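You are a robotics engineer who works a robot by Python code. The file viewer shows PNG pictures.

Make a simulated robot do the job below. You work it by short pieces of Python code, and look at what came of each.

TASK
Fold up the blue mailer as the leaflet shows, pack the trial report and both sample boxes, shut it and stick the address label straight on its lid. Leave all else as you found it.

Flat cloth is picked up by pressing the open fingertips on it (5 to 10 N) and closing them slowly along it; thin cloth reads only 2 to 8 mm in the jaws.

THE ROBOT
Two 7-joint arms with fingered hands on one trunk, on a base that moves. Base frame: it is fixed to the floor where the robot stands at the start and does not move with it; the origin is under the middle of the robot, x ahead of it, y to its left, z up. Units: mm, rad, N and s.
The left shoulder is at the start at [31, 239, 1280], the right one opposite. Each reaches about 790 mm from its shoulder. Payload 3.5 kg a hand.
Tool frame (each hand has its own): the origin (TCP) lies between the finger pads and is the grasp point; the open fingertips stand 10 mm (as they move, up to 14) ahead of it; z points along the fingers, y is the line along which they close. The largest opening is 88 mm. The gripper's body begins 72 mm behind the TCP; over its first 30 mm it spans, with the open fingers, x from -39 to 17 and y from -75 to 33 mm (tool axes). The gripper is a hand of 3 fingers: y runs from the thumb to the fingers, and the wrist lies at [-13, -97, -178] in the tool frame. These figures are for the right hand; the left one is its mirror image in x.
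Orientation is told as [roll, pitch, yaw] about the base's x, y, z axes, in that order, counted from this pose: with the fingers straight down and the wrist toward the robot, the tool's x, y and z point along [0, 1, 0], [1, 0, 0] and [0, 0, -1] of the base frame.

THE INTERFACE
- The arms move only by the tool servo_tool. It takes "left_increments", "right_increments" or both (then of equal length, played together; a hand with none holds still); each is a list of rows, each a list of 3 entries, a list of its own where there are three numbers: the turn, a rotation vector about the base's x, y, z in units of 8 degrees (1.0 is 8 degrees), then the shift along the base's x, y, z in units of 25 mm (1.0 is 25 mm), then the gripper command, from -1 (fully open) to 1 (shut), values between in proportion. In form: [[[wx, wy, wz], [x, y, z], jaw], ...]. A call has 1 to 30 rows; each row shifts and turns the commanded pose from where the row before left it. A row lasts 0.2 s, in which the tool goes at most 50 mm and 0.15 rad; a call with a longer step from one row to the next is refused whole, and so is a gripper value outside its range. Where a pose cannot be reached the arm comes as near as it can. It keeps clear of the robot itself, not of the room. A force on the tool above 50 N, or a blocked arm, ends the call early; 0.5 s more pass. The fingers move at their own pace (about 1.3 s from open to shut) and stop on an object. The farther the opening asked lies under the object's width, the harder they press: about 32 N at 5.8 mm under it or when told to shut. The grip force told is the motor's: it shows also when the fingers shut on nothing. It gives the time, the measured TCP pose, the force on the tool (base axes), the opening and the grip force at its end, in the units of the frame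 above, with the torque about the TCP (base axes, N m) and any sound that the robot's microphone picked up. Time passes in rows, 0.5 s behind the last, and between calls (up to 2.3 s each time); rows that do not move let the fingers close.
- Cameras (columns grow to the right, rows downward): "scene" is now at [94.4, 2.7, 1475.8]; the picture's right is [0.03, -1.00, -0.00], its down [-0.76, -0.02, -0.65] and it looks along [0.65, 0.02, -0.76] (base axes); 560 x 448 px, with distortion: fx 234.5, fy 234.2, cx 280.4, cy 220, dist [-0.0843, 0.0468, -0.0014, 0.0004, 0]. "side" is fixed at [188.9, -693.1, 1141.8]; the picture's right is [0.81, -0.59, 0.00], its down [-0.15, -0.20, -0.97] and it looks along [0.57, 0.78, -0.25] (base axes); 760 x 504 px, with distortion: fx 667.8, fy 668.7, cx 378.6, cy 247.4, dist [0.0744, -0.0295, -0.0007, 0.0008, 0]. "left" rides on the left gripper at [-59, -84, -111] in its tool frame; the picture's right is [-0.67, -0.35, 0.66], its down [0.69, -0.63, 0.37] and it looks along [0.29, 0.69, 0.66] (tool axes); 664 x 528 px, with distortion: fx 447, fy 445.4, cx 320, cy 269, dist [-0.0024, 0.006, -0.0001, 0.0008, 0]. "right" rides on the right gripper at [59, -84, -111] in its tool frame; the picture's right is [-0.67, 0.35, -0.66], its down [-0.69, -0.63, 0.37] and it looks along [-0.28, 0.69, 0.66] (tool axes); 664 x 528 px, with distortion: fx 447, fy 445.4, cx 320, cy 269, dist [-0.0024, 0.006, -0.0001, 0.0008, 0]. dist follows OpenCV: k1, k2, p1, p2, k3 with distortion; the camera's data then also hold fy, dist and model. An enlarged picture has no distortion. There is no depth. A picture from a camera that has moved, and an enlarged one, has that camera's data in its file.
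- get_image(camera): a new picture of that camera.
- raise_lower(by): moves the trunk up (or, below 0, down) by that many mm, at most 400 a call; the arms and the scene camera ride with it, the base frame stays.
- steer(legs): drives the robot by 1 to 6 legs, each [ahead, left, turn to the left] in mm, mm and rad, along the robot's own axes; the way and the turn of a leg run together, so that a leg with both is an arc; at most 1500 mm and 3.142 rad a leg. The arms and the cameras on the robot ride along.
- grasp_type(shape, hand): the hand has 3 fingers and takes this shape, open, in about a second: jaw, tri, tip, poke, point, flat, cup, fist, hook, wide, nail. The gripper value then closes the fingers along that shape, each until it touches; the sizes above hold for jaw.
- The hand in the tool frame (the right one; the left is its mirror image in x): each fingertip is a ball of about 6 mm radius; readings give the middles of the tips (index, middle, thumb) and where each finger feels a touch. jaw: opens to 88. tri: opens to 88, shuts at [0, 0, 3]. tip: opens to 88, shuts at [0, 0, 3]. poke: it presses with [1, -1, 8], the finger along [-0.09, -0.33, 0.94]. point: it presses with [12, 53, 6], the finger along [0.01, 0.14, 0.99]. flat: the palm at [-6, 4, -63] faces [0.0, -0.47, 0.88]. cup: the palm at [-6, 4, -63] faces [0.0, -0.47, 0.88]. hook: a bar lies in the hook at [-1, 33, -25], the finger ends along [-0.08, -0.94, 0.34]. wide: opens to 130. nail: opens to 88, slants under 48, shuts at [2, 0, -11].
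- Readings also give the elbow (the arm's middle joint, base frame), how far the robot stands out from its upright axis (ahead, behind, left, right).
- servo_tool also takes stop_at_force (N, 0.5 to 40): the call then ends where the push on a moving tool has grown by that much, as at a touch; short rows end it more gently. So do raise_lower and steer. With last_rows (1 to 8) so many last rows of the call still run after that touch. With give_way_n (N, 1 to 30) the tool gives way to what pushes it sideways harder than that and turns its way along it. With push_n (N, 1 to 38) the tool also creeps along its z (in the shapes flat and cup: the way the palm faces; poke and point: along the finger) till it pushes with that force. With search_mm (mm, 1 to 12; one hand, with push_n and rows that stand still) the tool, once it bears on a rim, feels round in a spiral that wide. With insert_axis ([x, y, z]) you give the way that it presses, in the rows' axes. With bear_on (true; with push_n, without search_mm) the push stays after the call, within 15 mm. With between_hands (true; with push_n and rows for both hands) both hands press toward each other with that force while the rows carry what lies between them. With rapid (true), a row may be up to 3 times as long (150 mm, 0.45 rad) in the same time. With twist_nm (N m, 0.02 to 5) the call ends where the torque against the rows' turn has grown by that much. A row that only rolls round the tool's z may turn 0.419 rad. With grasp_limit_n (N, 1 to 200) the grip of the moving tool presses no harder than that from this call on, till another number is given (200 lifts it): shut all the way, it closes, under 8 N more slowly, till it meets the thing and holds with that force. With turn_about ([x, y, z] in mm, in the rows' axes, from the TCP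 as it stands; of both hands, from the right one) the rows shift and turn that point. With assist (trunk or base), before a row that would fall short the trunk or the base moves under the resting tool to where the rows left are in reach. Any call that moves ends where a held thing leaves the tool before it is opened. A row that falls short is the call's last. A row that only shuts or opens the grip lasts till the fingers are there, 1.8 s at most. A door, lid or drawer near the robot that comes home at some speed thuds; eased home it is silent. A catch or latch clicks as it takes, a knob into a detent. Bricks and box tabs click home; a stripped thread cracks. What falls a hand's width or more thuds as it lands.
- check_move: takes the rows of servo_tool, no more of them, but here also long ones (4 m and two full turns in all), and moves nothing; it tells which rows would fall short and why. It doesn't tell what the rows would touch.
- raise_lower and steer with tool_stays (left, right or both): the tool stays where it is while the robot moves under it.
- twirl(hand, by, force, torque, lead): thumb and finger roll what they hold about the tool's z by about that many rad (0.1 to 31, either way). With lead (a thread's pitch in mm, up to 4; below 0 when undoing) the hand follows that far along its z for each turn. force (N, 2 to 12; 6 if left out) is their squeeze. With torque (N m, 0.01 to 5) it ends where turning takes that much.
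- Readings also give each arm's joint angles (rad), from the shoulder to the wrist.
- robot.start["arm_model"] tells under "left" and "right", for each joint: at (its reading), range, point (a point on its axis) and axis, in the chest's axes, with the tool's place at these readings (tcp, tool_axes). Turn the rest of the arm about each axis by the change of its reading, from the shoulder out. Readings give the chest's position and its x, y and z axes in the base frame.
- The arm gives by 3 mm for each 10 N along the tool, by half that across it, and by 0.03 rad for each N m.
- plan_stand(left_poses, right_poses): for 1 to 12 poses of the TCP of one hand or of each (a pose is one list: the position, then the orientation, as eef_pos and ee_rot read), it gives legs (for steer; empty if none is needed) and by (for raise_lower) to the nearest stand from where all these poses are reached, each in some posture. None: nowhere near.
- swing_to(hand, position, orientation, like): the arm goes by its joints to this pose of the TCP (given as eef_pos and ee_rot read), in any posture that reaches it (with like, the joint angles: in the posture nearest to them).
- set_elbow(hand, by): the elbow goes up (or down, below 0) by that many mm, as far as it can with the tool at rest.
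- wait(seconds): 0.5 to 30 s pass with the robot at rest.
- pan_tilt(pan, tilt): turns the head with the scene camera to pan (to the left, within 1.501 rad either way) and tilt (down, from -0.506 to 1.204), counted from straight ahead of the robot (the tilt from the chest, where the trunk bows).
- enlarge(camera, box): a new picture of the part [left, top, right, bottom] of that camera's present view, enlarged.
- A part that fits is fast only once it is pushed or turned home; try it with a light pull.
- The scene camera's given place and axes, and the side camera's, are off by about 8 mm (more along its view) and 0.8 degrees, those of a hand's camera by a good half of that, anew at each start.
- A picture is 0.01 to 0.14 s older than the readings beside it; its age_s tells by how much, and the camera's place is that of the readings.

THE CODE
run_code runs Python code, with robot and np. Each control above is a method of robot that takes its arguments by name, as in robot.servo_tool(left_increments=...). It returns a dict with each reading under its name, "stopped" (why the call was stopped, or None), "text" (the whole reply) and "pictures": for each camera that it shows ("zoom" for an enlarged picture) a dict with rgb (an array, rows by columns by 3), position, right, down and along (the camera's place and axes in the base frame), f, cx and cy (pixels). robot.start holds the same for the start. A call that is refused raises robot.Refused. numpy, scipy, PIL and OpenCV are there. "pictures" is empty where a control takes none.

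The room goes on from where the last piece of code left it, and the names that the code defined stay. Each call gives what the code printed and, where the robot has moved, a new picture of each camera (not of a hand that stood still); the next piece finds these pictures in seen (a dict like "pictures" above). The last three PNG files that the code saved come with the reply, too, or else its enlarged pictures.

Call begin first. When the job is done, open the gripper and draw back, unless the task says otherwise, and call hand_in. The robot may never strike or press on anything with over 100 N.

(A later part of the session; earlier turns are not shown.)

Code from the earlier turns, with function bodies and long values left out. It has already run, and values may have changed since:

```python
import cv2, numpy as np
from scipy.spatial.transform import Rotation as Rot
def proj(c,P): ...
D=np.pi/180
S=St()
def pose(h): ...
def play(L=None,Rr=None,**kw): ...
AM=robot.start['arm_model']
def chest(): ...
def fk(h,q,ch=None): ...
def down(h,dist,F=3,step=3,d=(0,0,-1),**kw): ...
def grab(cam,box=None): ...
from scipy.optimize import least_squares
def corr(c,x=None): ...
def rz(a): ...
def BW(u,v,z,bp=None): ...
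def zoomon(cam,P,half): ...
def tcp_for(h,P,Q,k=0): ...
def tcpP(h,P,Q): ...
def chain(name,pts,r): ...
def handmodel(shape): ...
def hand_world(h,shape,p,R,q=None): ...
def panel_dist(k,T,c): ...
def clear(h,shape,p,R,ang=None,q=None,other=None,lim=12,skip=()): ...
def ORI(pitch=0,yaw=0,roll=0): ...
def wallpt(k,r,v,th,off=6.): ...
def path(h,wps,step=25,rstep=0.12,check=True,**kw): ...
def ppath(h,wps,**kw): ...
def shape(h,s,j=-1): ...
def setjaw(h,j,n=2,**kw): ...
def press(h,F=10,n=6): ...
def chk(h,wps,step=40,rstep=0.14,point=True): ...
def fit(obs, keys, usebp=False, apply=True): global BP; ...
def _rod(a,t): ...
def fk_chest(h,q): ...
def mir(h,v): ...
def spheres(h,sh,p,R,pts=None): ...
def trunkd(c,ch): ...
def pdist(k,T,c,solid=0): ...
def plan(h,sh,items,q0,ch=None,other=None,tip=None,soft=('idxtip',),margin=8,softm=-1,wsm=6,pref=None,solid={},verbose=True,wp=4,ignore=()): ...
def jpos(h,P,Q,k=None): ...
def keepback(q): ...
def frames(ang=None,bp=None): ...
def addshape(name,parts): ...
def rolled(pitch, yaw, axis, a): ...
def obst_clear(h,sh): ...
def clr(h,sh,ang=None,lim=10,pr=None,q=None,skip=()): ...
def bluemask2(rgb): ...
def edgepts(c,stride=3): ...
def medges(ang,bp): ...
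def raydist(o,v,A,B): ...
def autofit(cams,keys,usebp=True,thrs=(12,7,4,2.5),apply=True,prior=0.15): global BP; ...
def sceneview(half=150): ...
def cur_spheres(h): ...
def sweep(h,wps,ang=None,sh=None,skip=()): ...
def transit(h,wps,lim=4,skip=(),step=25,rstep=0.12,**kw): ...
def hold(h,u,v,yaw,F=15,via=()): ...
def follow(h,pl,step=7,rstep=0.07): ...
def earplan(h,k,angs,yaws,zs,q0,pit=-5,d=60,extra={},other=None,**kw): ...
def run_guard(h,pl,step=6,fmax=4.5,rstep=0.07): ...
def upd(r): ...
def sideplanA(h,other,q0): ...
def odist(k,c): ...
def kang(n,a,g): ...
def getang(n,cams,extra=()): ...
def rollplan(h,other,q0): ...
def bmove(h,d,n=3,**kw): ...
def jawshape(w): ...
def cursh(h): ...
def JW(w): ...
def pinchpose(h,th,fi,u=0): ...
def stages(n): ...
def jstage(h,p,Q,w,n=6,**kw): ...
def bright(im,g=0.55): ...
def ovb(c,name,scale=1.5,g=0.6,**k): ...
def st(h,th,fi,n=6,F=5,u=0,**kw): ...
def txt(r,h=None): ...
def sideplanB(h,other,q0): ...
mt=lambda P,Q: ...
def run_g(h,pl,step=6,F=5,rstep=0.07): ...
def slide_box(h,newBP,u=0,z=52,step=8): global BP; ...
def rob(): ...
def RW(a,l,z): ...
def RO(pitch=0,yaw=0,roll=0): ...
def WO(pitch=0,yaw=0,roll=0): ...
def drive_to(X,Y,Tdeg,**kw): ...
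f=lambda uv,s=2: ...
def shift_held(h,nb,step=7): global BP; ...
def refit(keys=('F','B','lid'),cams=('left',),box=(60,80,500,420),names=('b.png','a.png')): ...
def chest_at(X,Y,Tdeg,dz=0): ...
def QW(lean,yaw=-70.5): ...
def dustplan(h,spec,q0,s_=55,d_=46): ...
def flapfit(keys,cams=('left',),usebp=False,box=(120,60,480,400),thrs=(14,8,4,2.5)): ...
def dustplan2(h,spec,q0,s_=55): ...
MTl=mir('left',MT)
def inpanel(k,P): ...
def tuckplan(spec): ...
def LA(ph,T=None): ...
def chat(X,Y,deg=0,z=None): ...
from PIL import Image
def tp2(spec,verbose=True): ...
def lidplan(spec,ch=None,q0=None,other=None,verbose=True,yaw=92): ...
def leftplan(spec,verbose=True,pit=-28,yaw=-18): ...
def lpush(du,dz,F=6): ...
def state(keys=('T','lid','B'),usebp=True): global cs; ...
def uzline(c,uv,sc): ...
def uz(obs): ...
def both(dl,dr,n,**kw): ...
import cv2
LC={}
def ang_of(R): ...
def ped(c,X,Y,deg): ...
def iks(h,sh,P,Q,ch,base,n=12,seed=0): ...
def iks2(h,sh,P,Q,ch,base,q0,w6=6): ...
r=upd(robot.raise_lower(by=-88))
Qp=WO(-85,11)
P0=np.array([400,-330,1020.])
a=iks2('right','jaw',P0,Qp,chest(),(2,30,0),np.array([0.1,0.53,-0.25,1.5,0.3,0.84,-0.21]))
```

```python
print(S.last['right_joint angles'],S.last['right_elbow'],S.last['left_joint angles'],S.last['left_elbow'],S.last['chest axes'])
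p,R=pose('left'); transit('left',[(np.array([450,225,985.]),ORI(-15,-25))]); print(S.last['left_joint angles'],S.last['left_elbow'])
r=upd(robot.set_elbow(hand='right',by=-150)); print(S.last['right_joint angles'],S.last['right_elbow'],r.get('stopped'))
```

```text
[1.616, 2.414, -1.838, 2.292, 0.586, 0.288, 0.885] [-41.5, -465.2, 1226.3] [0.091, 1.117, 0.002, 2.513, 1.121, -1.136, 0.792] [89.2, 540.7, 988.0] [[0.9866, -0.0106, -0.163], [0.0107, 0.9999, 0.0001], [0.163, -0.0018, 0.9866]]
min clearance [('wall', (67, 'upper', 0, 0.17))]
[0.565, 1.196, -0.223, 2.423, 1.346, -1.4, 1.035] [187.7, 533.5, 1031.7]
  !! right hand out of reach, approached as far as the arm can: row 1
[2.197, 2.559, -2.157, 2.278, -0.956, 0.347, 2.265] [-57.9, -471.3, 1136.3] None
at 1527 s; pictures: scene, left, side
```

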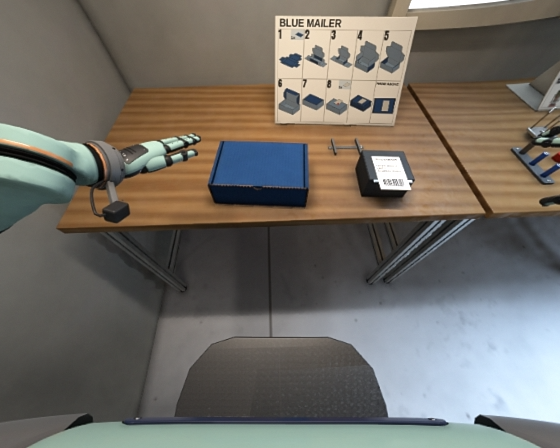

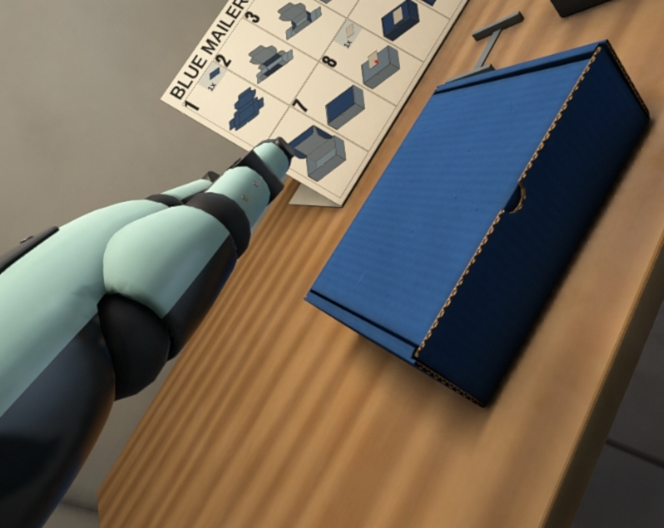

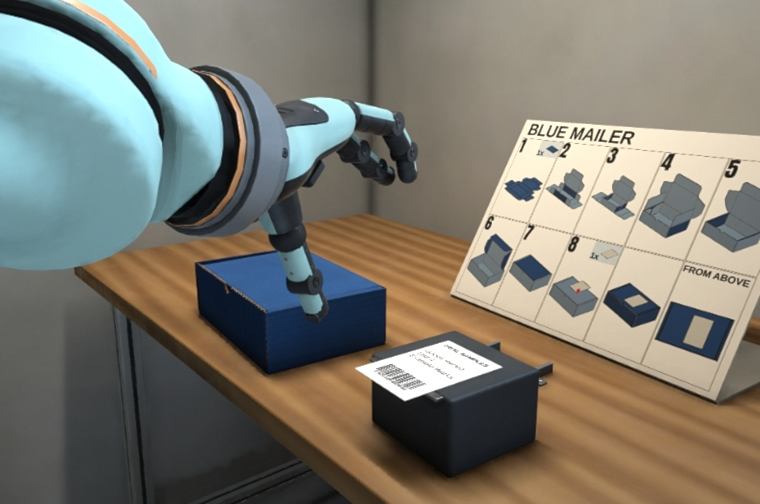

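```python
r=upd(robot.set_elbow(hand='right',by=130)); print(S.last['right_joint angles'],S.last['right_elbow'],r.get('stopped'))
transit('right',[(np.array([520,-340,1060.]),WO(-35,25))]); print(S.last['right_joint angles'],S.last['right_elbow'])
transit('right',[(np.array([620,-300,1060.]),WO(-35,25))]); print(S.last['right_joint angles'],S.last['right_elbow'])
```

```text
[1.34, 2.389, -1.651, 2.295, 0.923, 0.4, 0.55] [-27.9, -458.6, 1259.8] None
min clearance []
[0.836, 1.986, -0.876, 2.018, 0.361, 0.117, 1.396] [90.7, -490.1, 1237.5]
min clearance []
[1.738, 1.616, -1.744, 1.745, -0.457, 0.047, 2.244] [192.6, -473.3, 1223.9]
at 1536 s; pictures: scene, right, side
```

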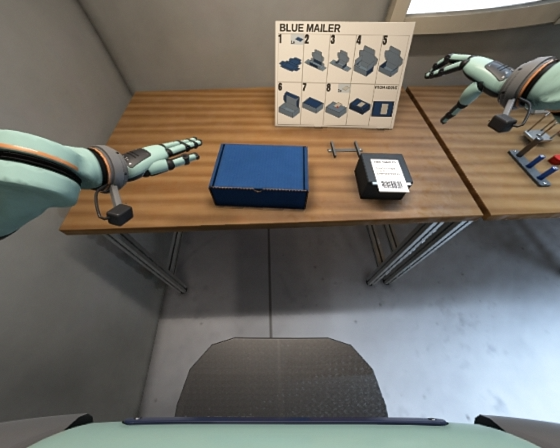

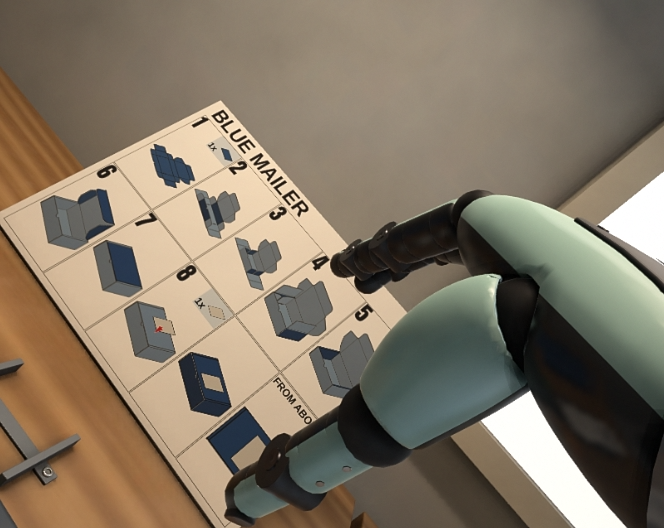

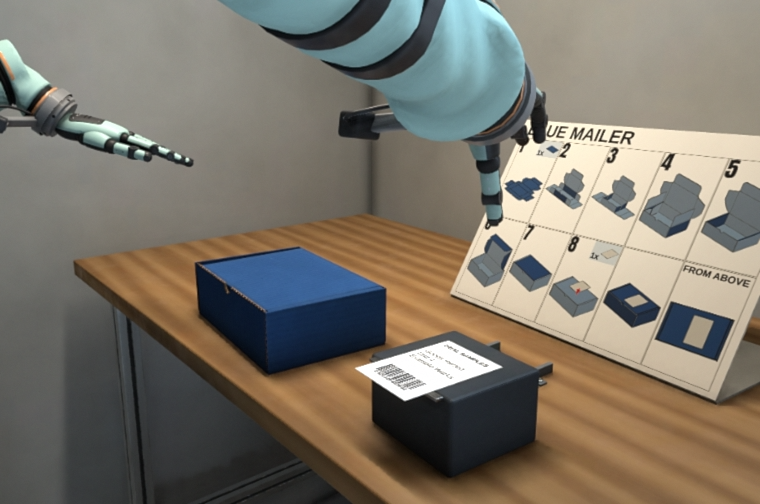

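```python
transit('right',[(np.array([660,-200,1060.]),WO(-40,15))]); print(S.last['right_joint angles'],S.last['right_elbow'])
for i in range(2):
    r=upd(robot.set_elbow(hand='right',by=-130)); print(S.last['right_joint angles'],S.last['right_elbow'],r.get('stopped'))
```

```text
min clearance []
[2.107, 1.283, -2.15, 1.827, 0.026, -0.586, 2.384] [268.1, -406.9, 1268.0]
[1.29, 1.292, -1.03, 1.826, 0.607, -0.688, 1.398] [261.4, -448.7, 1137.5] None
[0.883, 0.892, -0.311, 1.803, 0.846, -0.998, 0.796] [269.3, -402.8, 1008.5] None
at 1543 s; pictures: scene, right, side
```

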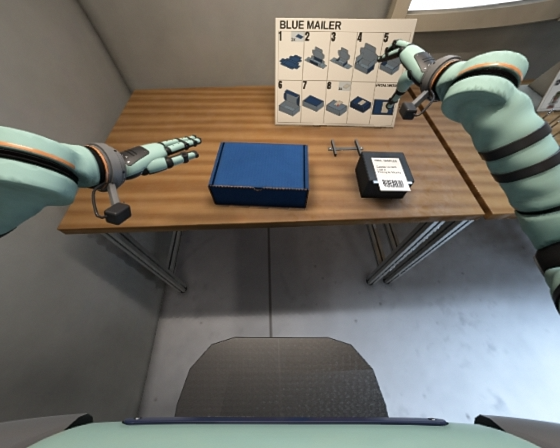

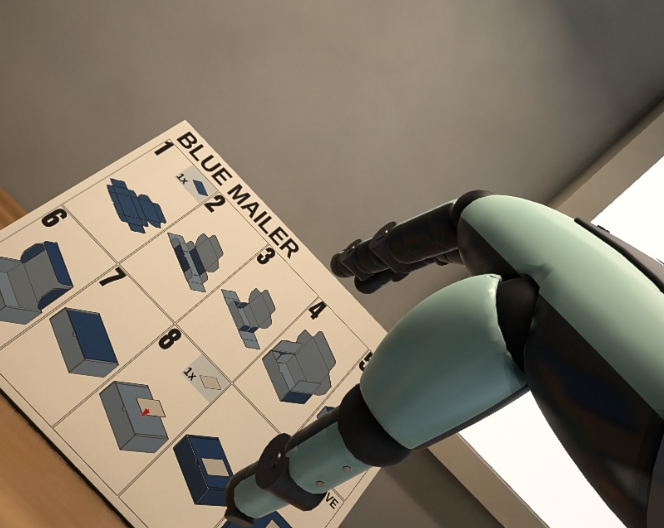

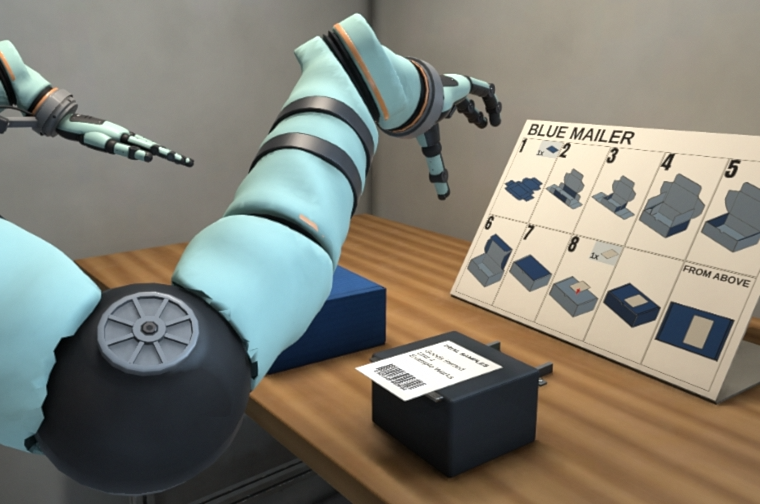

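```python
Qp=WO(-85,10)
transit('right',[(np.array([540,-255,1010.]),WO(-70,10)),(np.array([465,-262,950.]),Qp)]); print(S.last['right_joint angles'],S.last['right_elbow'])
setjaw('right',JW(30),n=3)
transit('right',[(np.array([465,-262,878.]),Qp)]); print(S.last['right_joint angles'],S.last['right_elbow'])
wps=[(np.array([520,-252,876.]),Qp),(np.array([505,-252,920.]),Qp),(BW(-60,-19,135),ORI(-80,11)),(BW(-45,-19,109),ORI(-72,11))]
print(chk('right',wps,point=False)); print(sweep('right',wps,sh='shut'))
print(S.last['right_fingertips'],S.last['right_grip_width'])
```

```text
min clearance [('dispenser', (46, 'thumbtip', 1, 0.78)), ('table', (98, 'thumbtip', 1, 1.0))]
[-0.115, 0.26, 0.112, 2.047, -0.237, 0.449, 0.382] [0.5, -290.7, 836.2]
min clearance [('dispenser', (38, 'thumbtip', 0, 0.71)), ('table', (52, 'thumbtip', 0, 1.0))]
[-0.12, 0.229, 0.087, 1.798, -0.316, 0.756, 0.243] [-4.3, -279.8, 833.4]
every row is in reach
{'dispenser': (-14, 'thumbtip', 0, 1.0), 'table': (45, 'thenar', 0, 1.0), 'F': (16, 'thumb', 3, 1.0), 'KR': (35, 'thumb', 2, 0.67), 'lid': (18, 'thumb', 3, 1.0), 'T': (18, 'thumb', 3, 1.0), 'eFR': (25, 'thenar', 2, 0.7), 'SR': (24, 'thenar', 2, 0.7), 'IR': (25, 'thenar', 2, 0.74), 'DR': (26, 'thenar', 2, 0.74), 'eBR': (78, 'thumbtip', 2, 0.67), 'floor': (88, 'thumb', 3, 1.0)}
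[[4.5, 20.7, 3.1], [-8.8, 21.1, 2.8], [0.4, -22.0, 1.5]] 30.8
at 1552 s; pictures: scene, right, side
```

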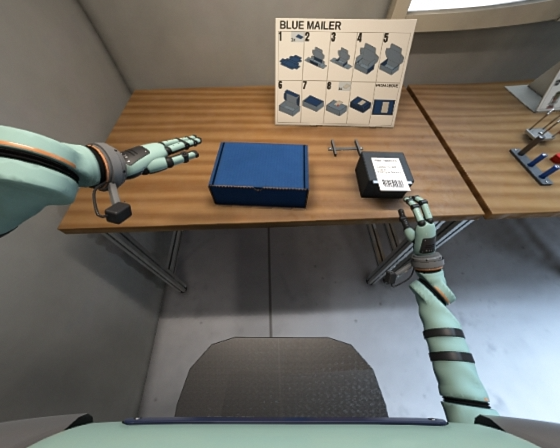

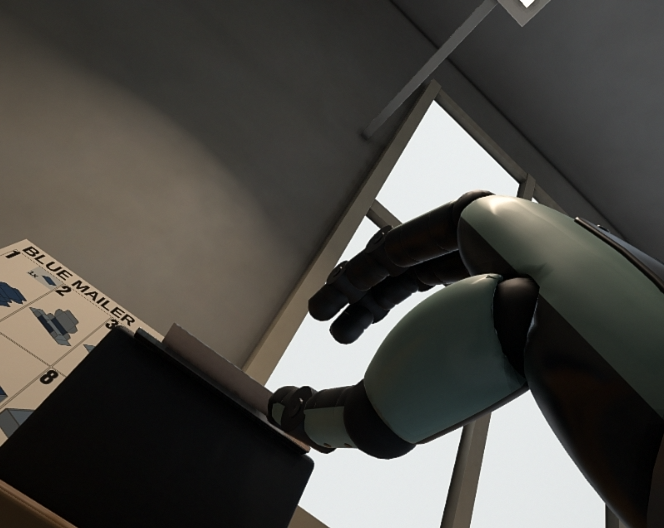

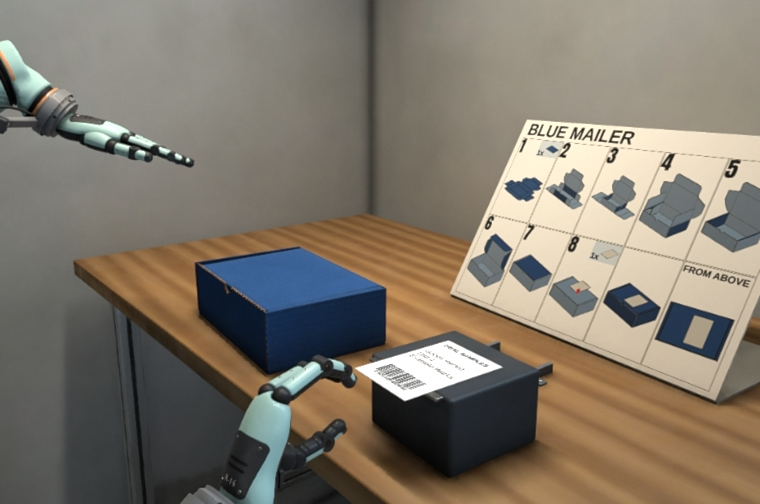

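```python
def mark(c,pts,name,scale=1.5,g=0.8,rad=None,lines=()):
    im=cv2.resize(bright(c['rgb'],g),None,fx=scale,fy=scale,interpolation=cv2.INTER_CUBIC); cc=corr(c)
    for P in pts:
        u,v=proj(cc,P)[0]*scale; cv2.drawMarker(im,(int(round(u)),int(round(v))),(255,0,0),0,10,1)
        if rad: cv2.circle(im,(int(round(u)),int(round(v))),int(round(rad*c['f']*scale/((np.array(P)-cc['position'])@cc['along']))),(255,0,0),1)
    for L in lines:
        uv=np.array([proj(cc,P)[0] for P in L])*scale; cv2.polylines(im,[np.round(uv*16).astype(np.int32)],True,(255,255,0),1,cv2.LINE_AA,4)
    Image.fromarray(im).save(name)
def wtips(h): p,R=pose(h); return [p+R@np.array(t) for t in S.last[h+'_fingertips']]
path('right',[(np.array([494,-256,876.]),Qp)],step=8)
Lq=[LC[k] for k in('NL','FL','FR','NR')]
mark(zoomon('side',np.array([510,-252,870.]),70),wtips('right'),'a.png',rad=6,lines=[Lq])
mark(zoomon('scene',np.array([510,-252,876.]),25),wtips('right'),'b.png',rad=6,lines=[Lq])
mark(zoomon('right',np.array([505,-252,876.]),130),wtips('right'),'c.png',rad=6,lines=[Lq],g=0.5)
print(wtips('right'))
```

```text
[array([ 500.17, -249.75,  896.25]), array([ 502.23, -262.89,  896.72]), array([ 495.78, -254.85,  853.85])]
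at 1553 s; pictures: scene, right, side, a.png, b.png, c.png
```

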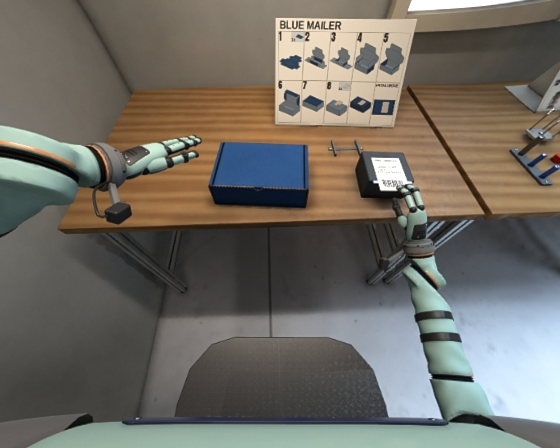

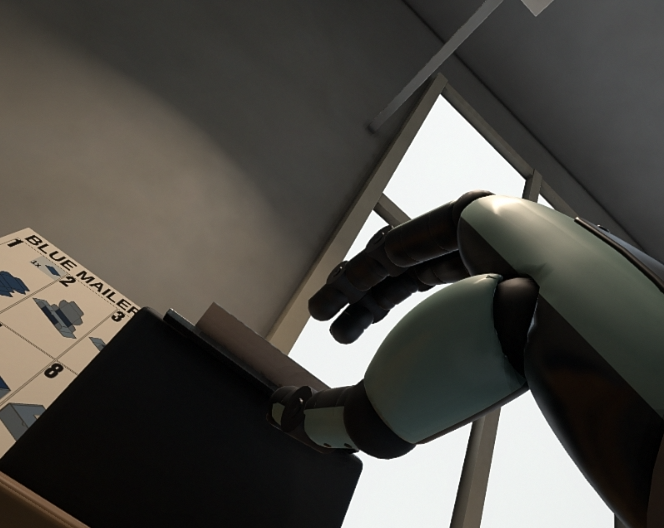

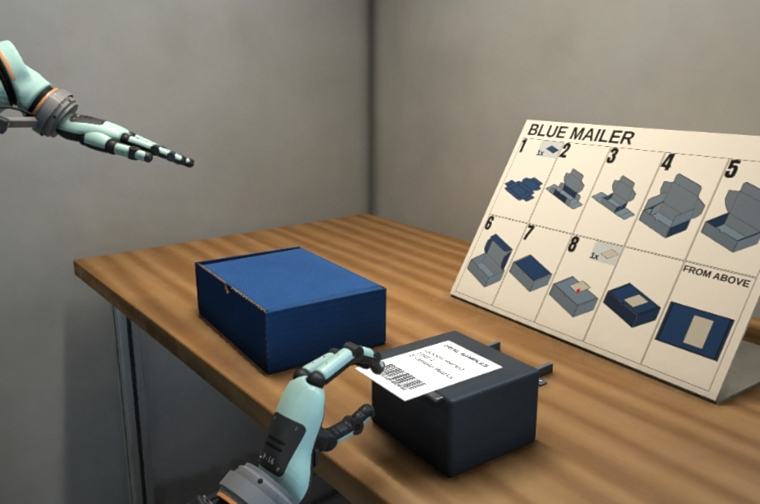

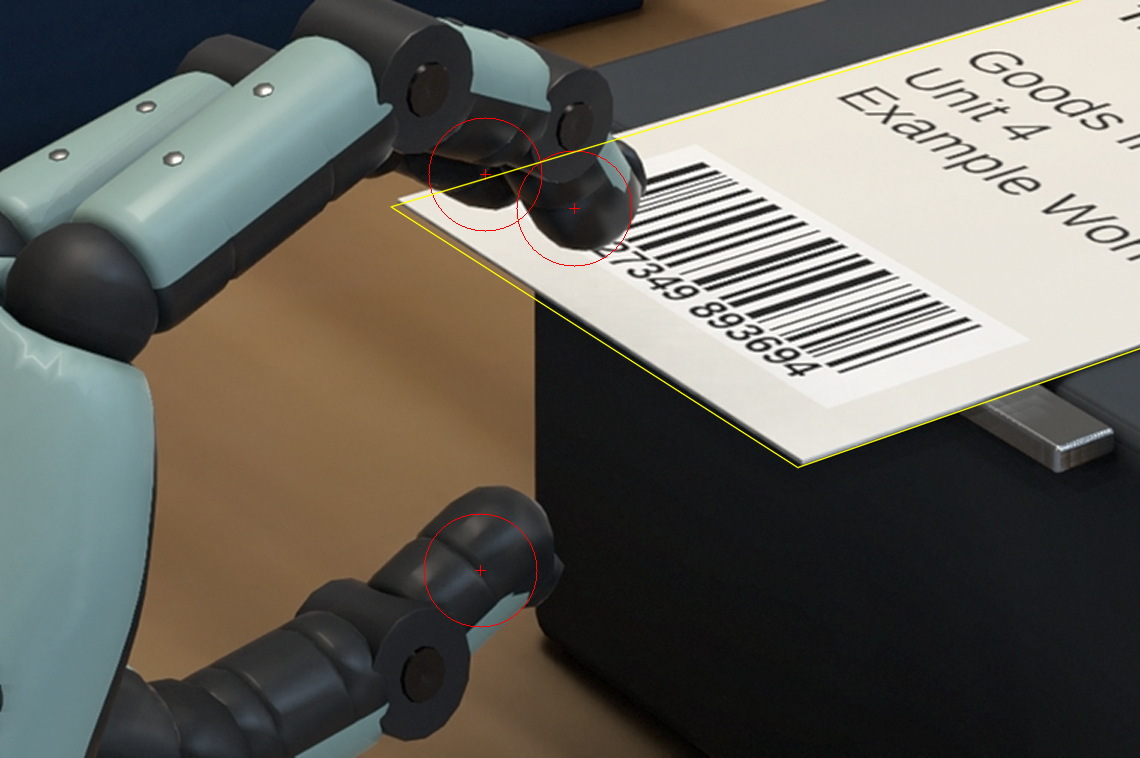

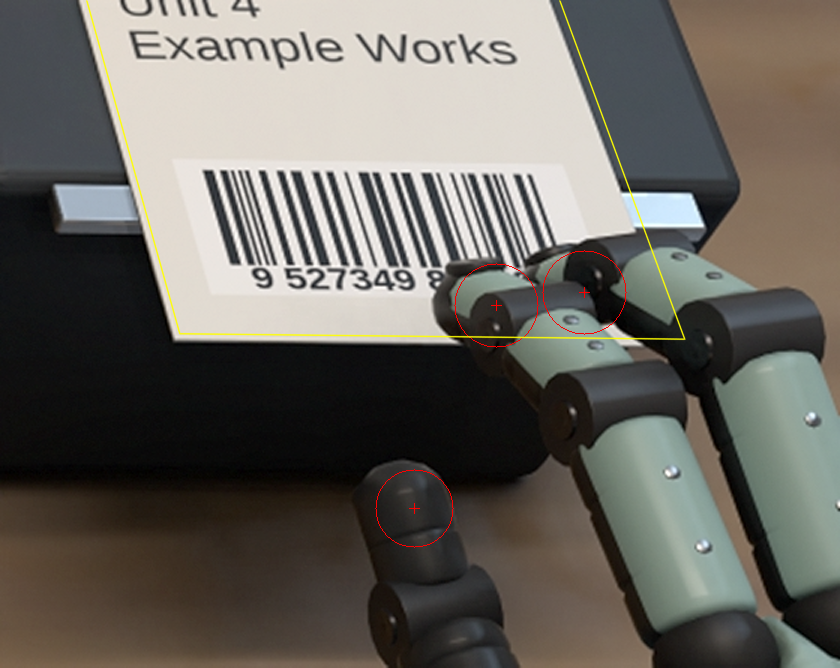

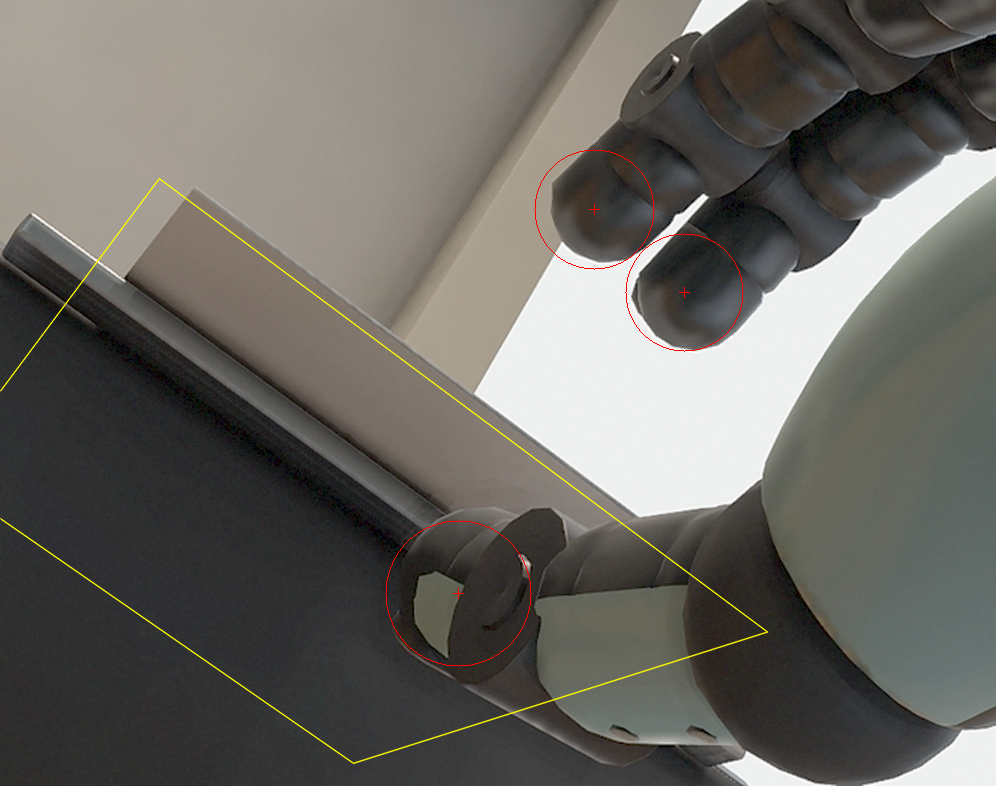

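```python
path('right',[(np.array([517.5,-254.5,876.]),Qp)],step=3,stop_at_force=3)
r=setjaw('right',JW(10),n=4); print(r['right_force'],r['right_grip_width'],r.get('right_touch'),wtips('right'))
def lv():
    mark(zoomon('side',pose('right')[0]+[30,0,0],90),wtips('right'),'a.png',rad=6,lines=[Lq])
    mark(zoomon('scene',pose('right')[0]+[40,0,0],32),wtips('right'),'b.png',rad=6,lines=[Lq])
    mark(zoomon('right',pose('right')[0],130),wtips('right'),'c.png',rad=6,lines=[Lq],g=0.5)
lv()
```

```text
[0.4, -0.6, -0.5] 8.1 None [array([ 521.34, -249.31,  887.18]), array([ 524.13, -264.86,  886.58]), array([ 519.7 , -255.24,  863.29])]
at 1557 s; pictures: scene, right, side, a.png, b.png, c.png
```

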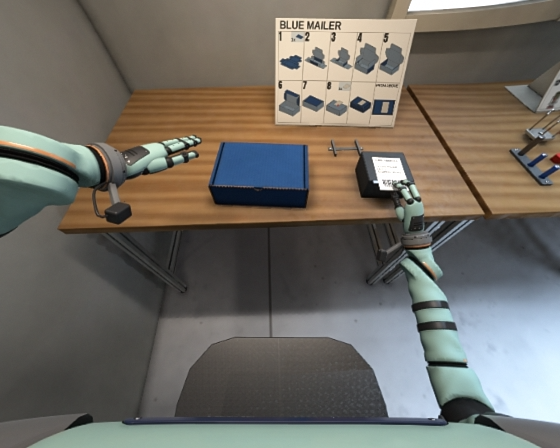

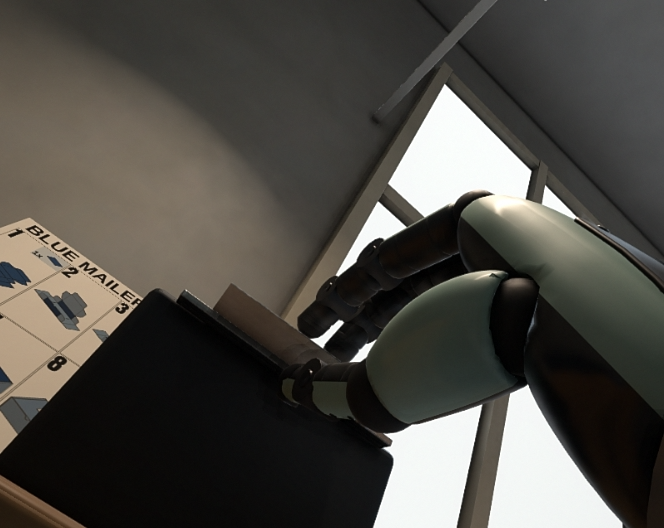

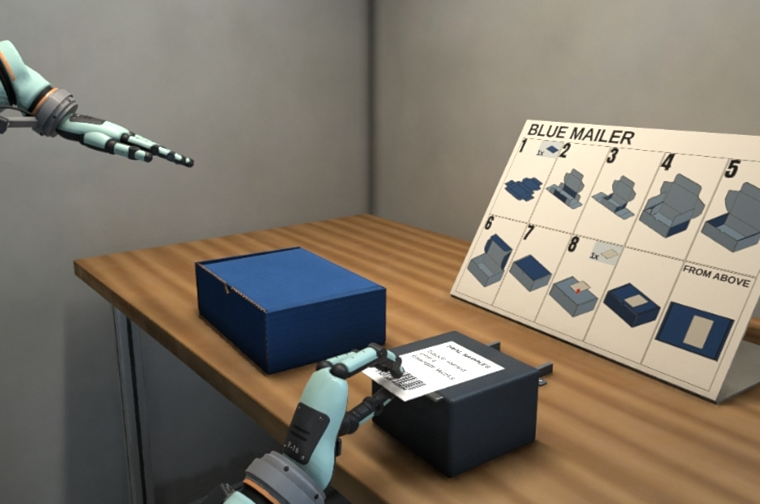

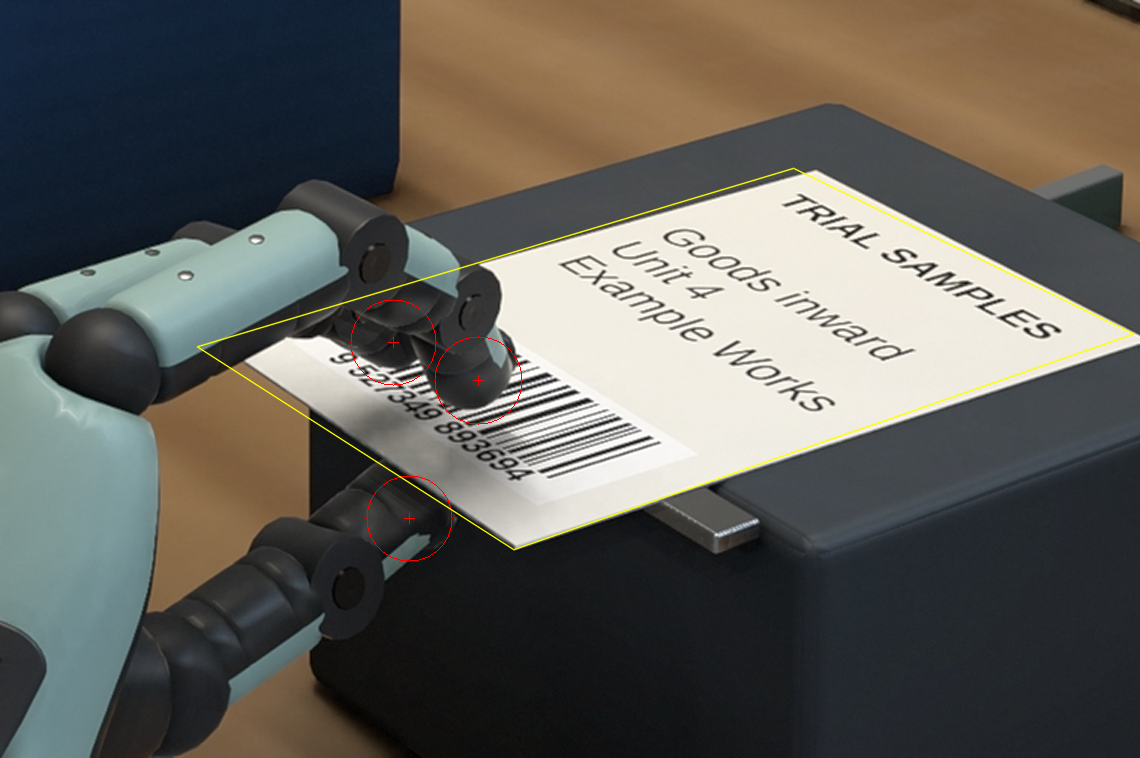

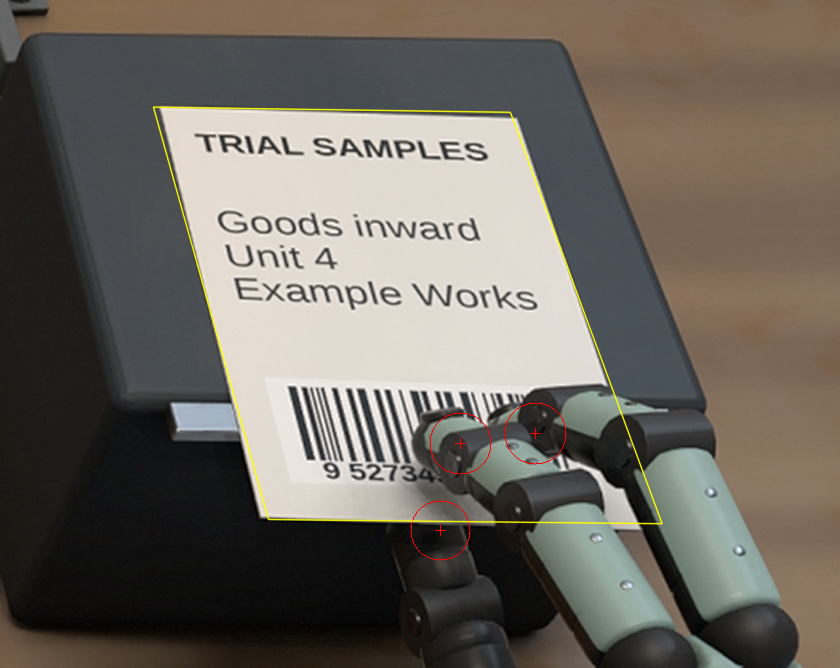

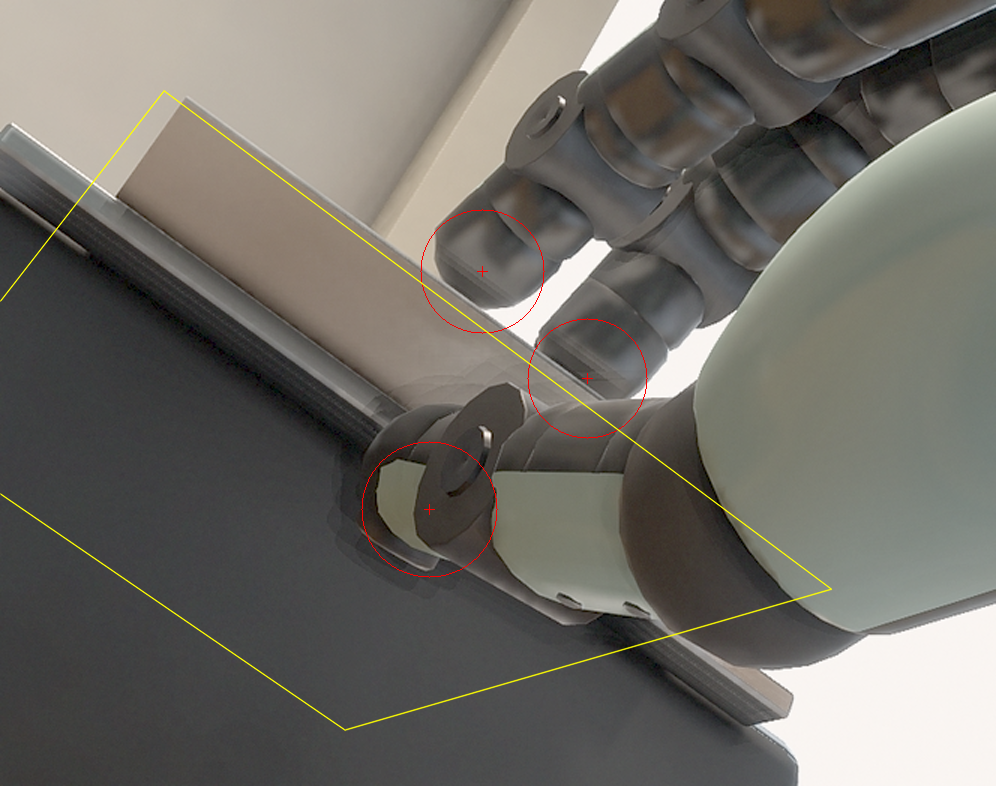

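```python
r=upd(robot.wait(seconds=0.5)); print(r['right_grip_width'],r.get('right_touch'),S.last['right_fingertips'])
rows=[[[0,0,0],[0,0,0],j] for j in np.linspace(JW(7),1,6).tolist()]+[[[0,0,0],[0,0,0],1]]*3
r=play(None,rows,grasp_limit_n=10); print(r['right_force'],r['right_grip_width'],r['right_finger_force'],r.get('right_touch'),S.last['right_fingertips'])
lv()
```

```text
10.7 None [[5.1, 11.2, 3.8], [-10.1, 11.2, 3.3], [0.5, -11.8, 2.6]]
[0.2, 0.7, -0.7] 5.9 10.3 [[4.2, 1.6, 2.8], [-9.5, 1.7, 0.8], [1.6, 0.7, -0.4]] [[6.0, 4.5, 2.5], [-9.0, 7.2, 1.9], [0.5, -4.6, 0.1]]
at 1560 s; pictures: scene, side, a.png, b.png, c.png
```

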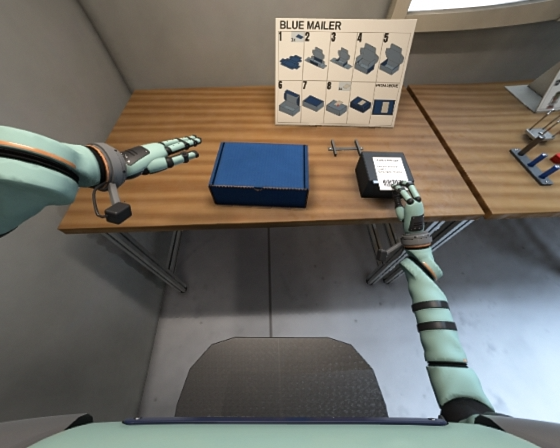

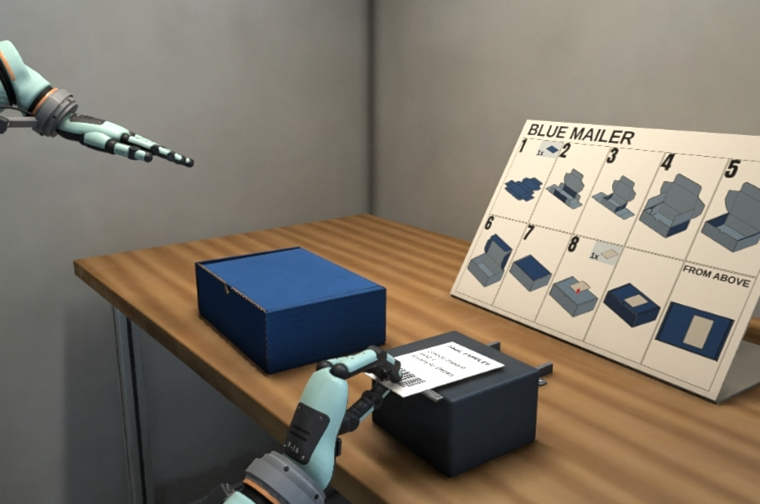

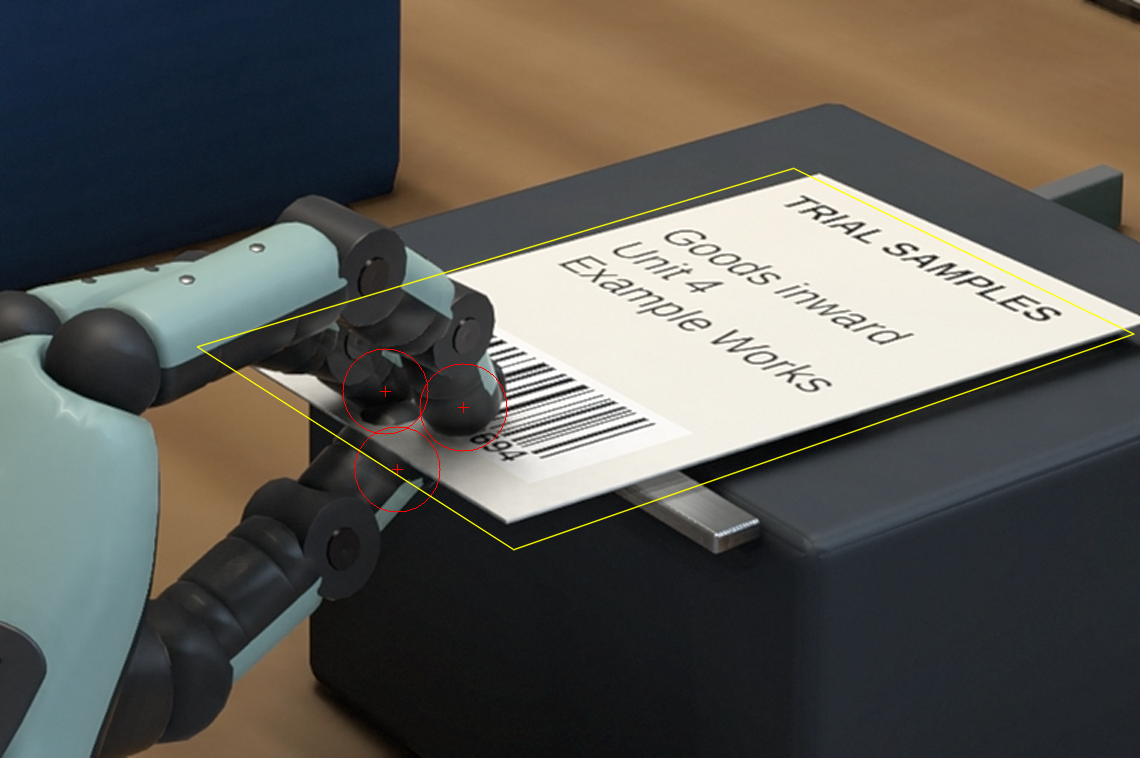

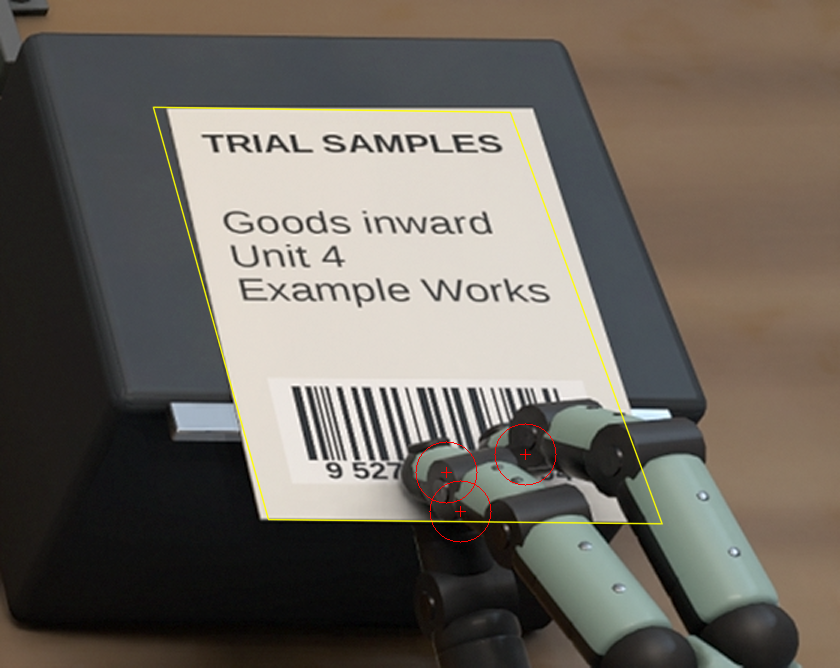

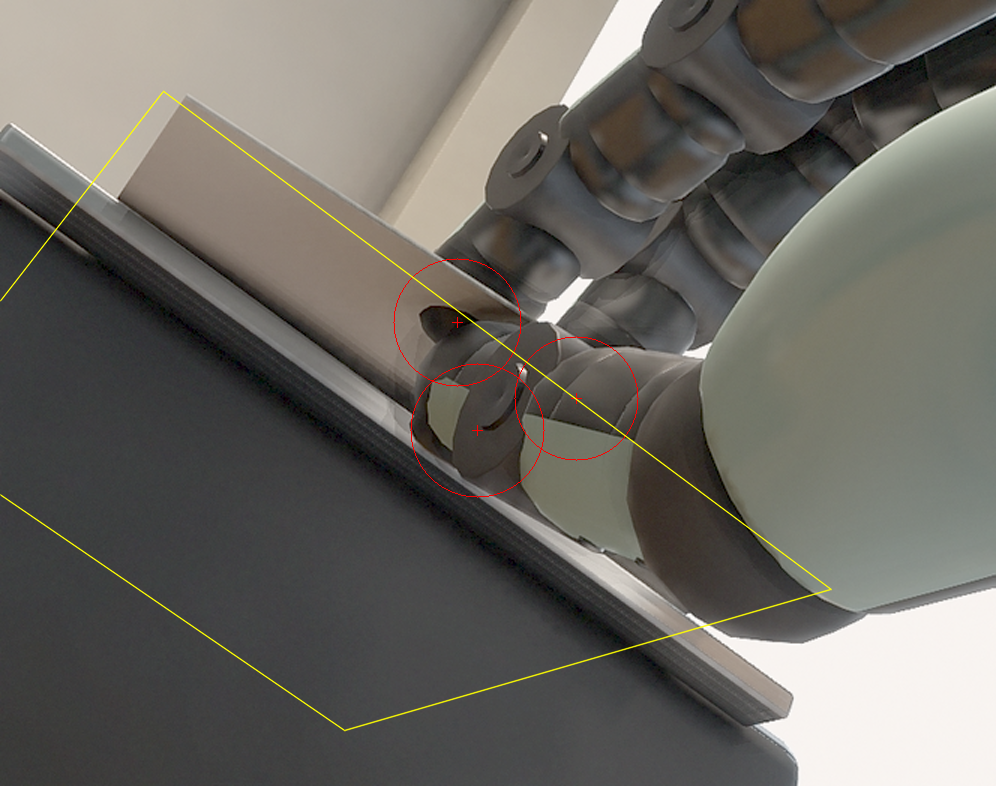

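```python
r=play(None,[[[0,0,0],[0,0,0],1]]*4,grasp_limit_n=5); print(r['right_force'],r['right_grip_width'],r['right_finger_force'],r.get('right_touch'),S.last['right_fingertips'])
r=down('right',8,F=4,step=2,d=(0,0,1)); print(r['right_force'],r['right_grip_width'],r['right_finger_force'],r.get('right_touch'),S.last['right_fingertips'])
lv()
```

```text
[0.0, 0.5, 0.4] 3.1 5.2 [[5.2, 1.1, 2.4], [-8.9, 1.7, 2.8], [1.0, 0.9, 0.9]] [[5.0, 4.6, 2.9], [-9.0, 7.2, 1.9], [0.5, -3.5, 0.6]]
[0.3, 0.3, -0.5] 3.3 4.7 [[5.0, 1.4, 2.9], [-9.2, 2.4, 1.9], [1.0, 0.0, 0.4]] [[5.0, 4.6, 2.9], [-9.0, 7.2, 1.9], [-0.1, -5.4, 1.7]]
at 1562 s; pictures: scene, right, side, a.png, b.png, c.png
```

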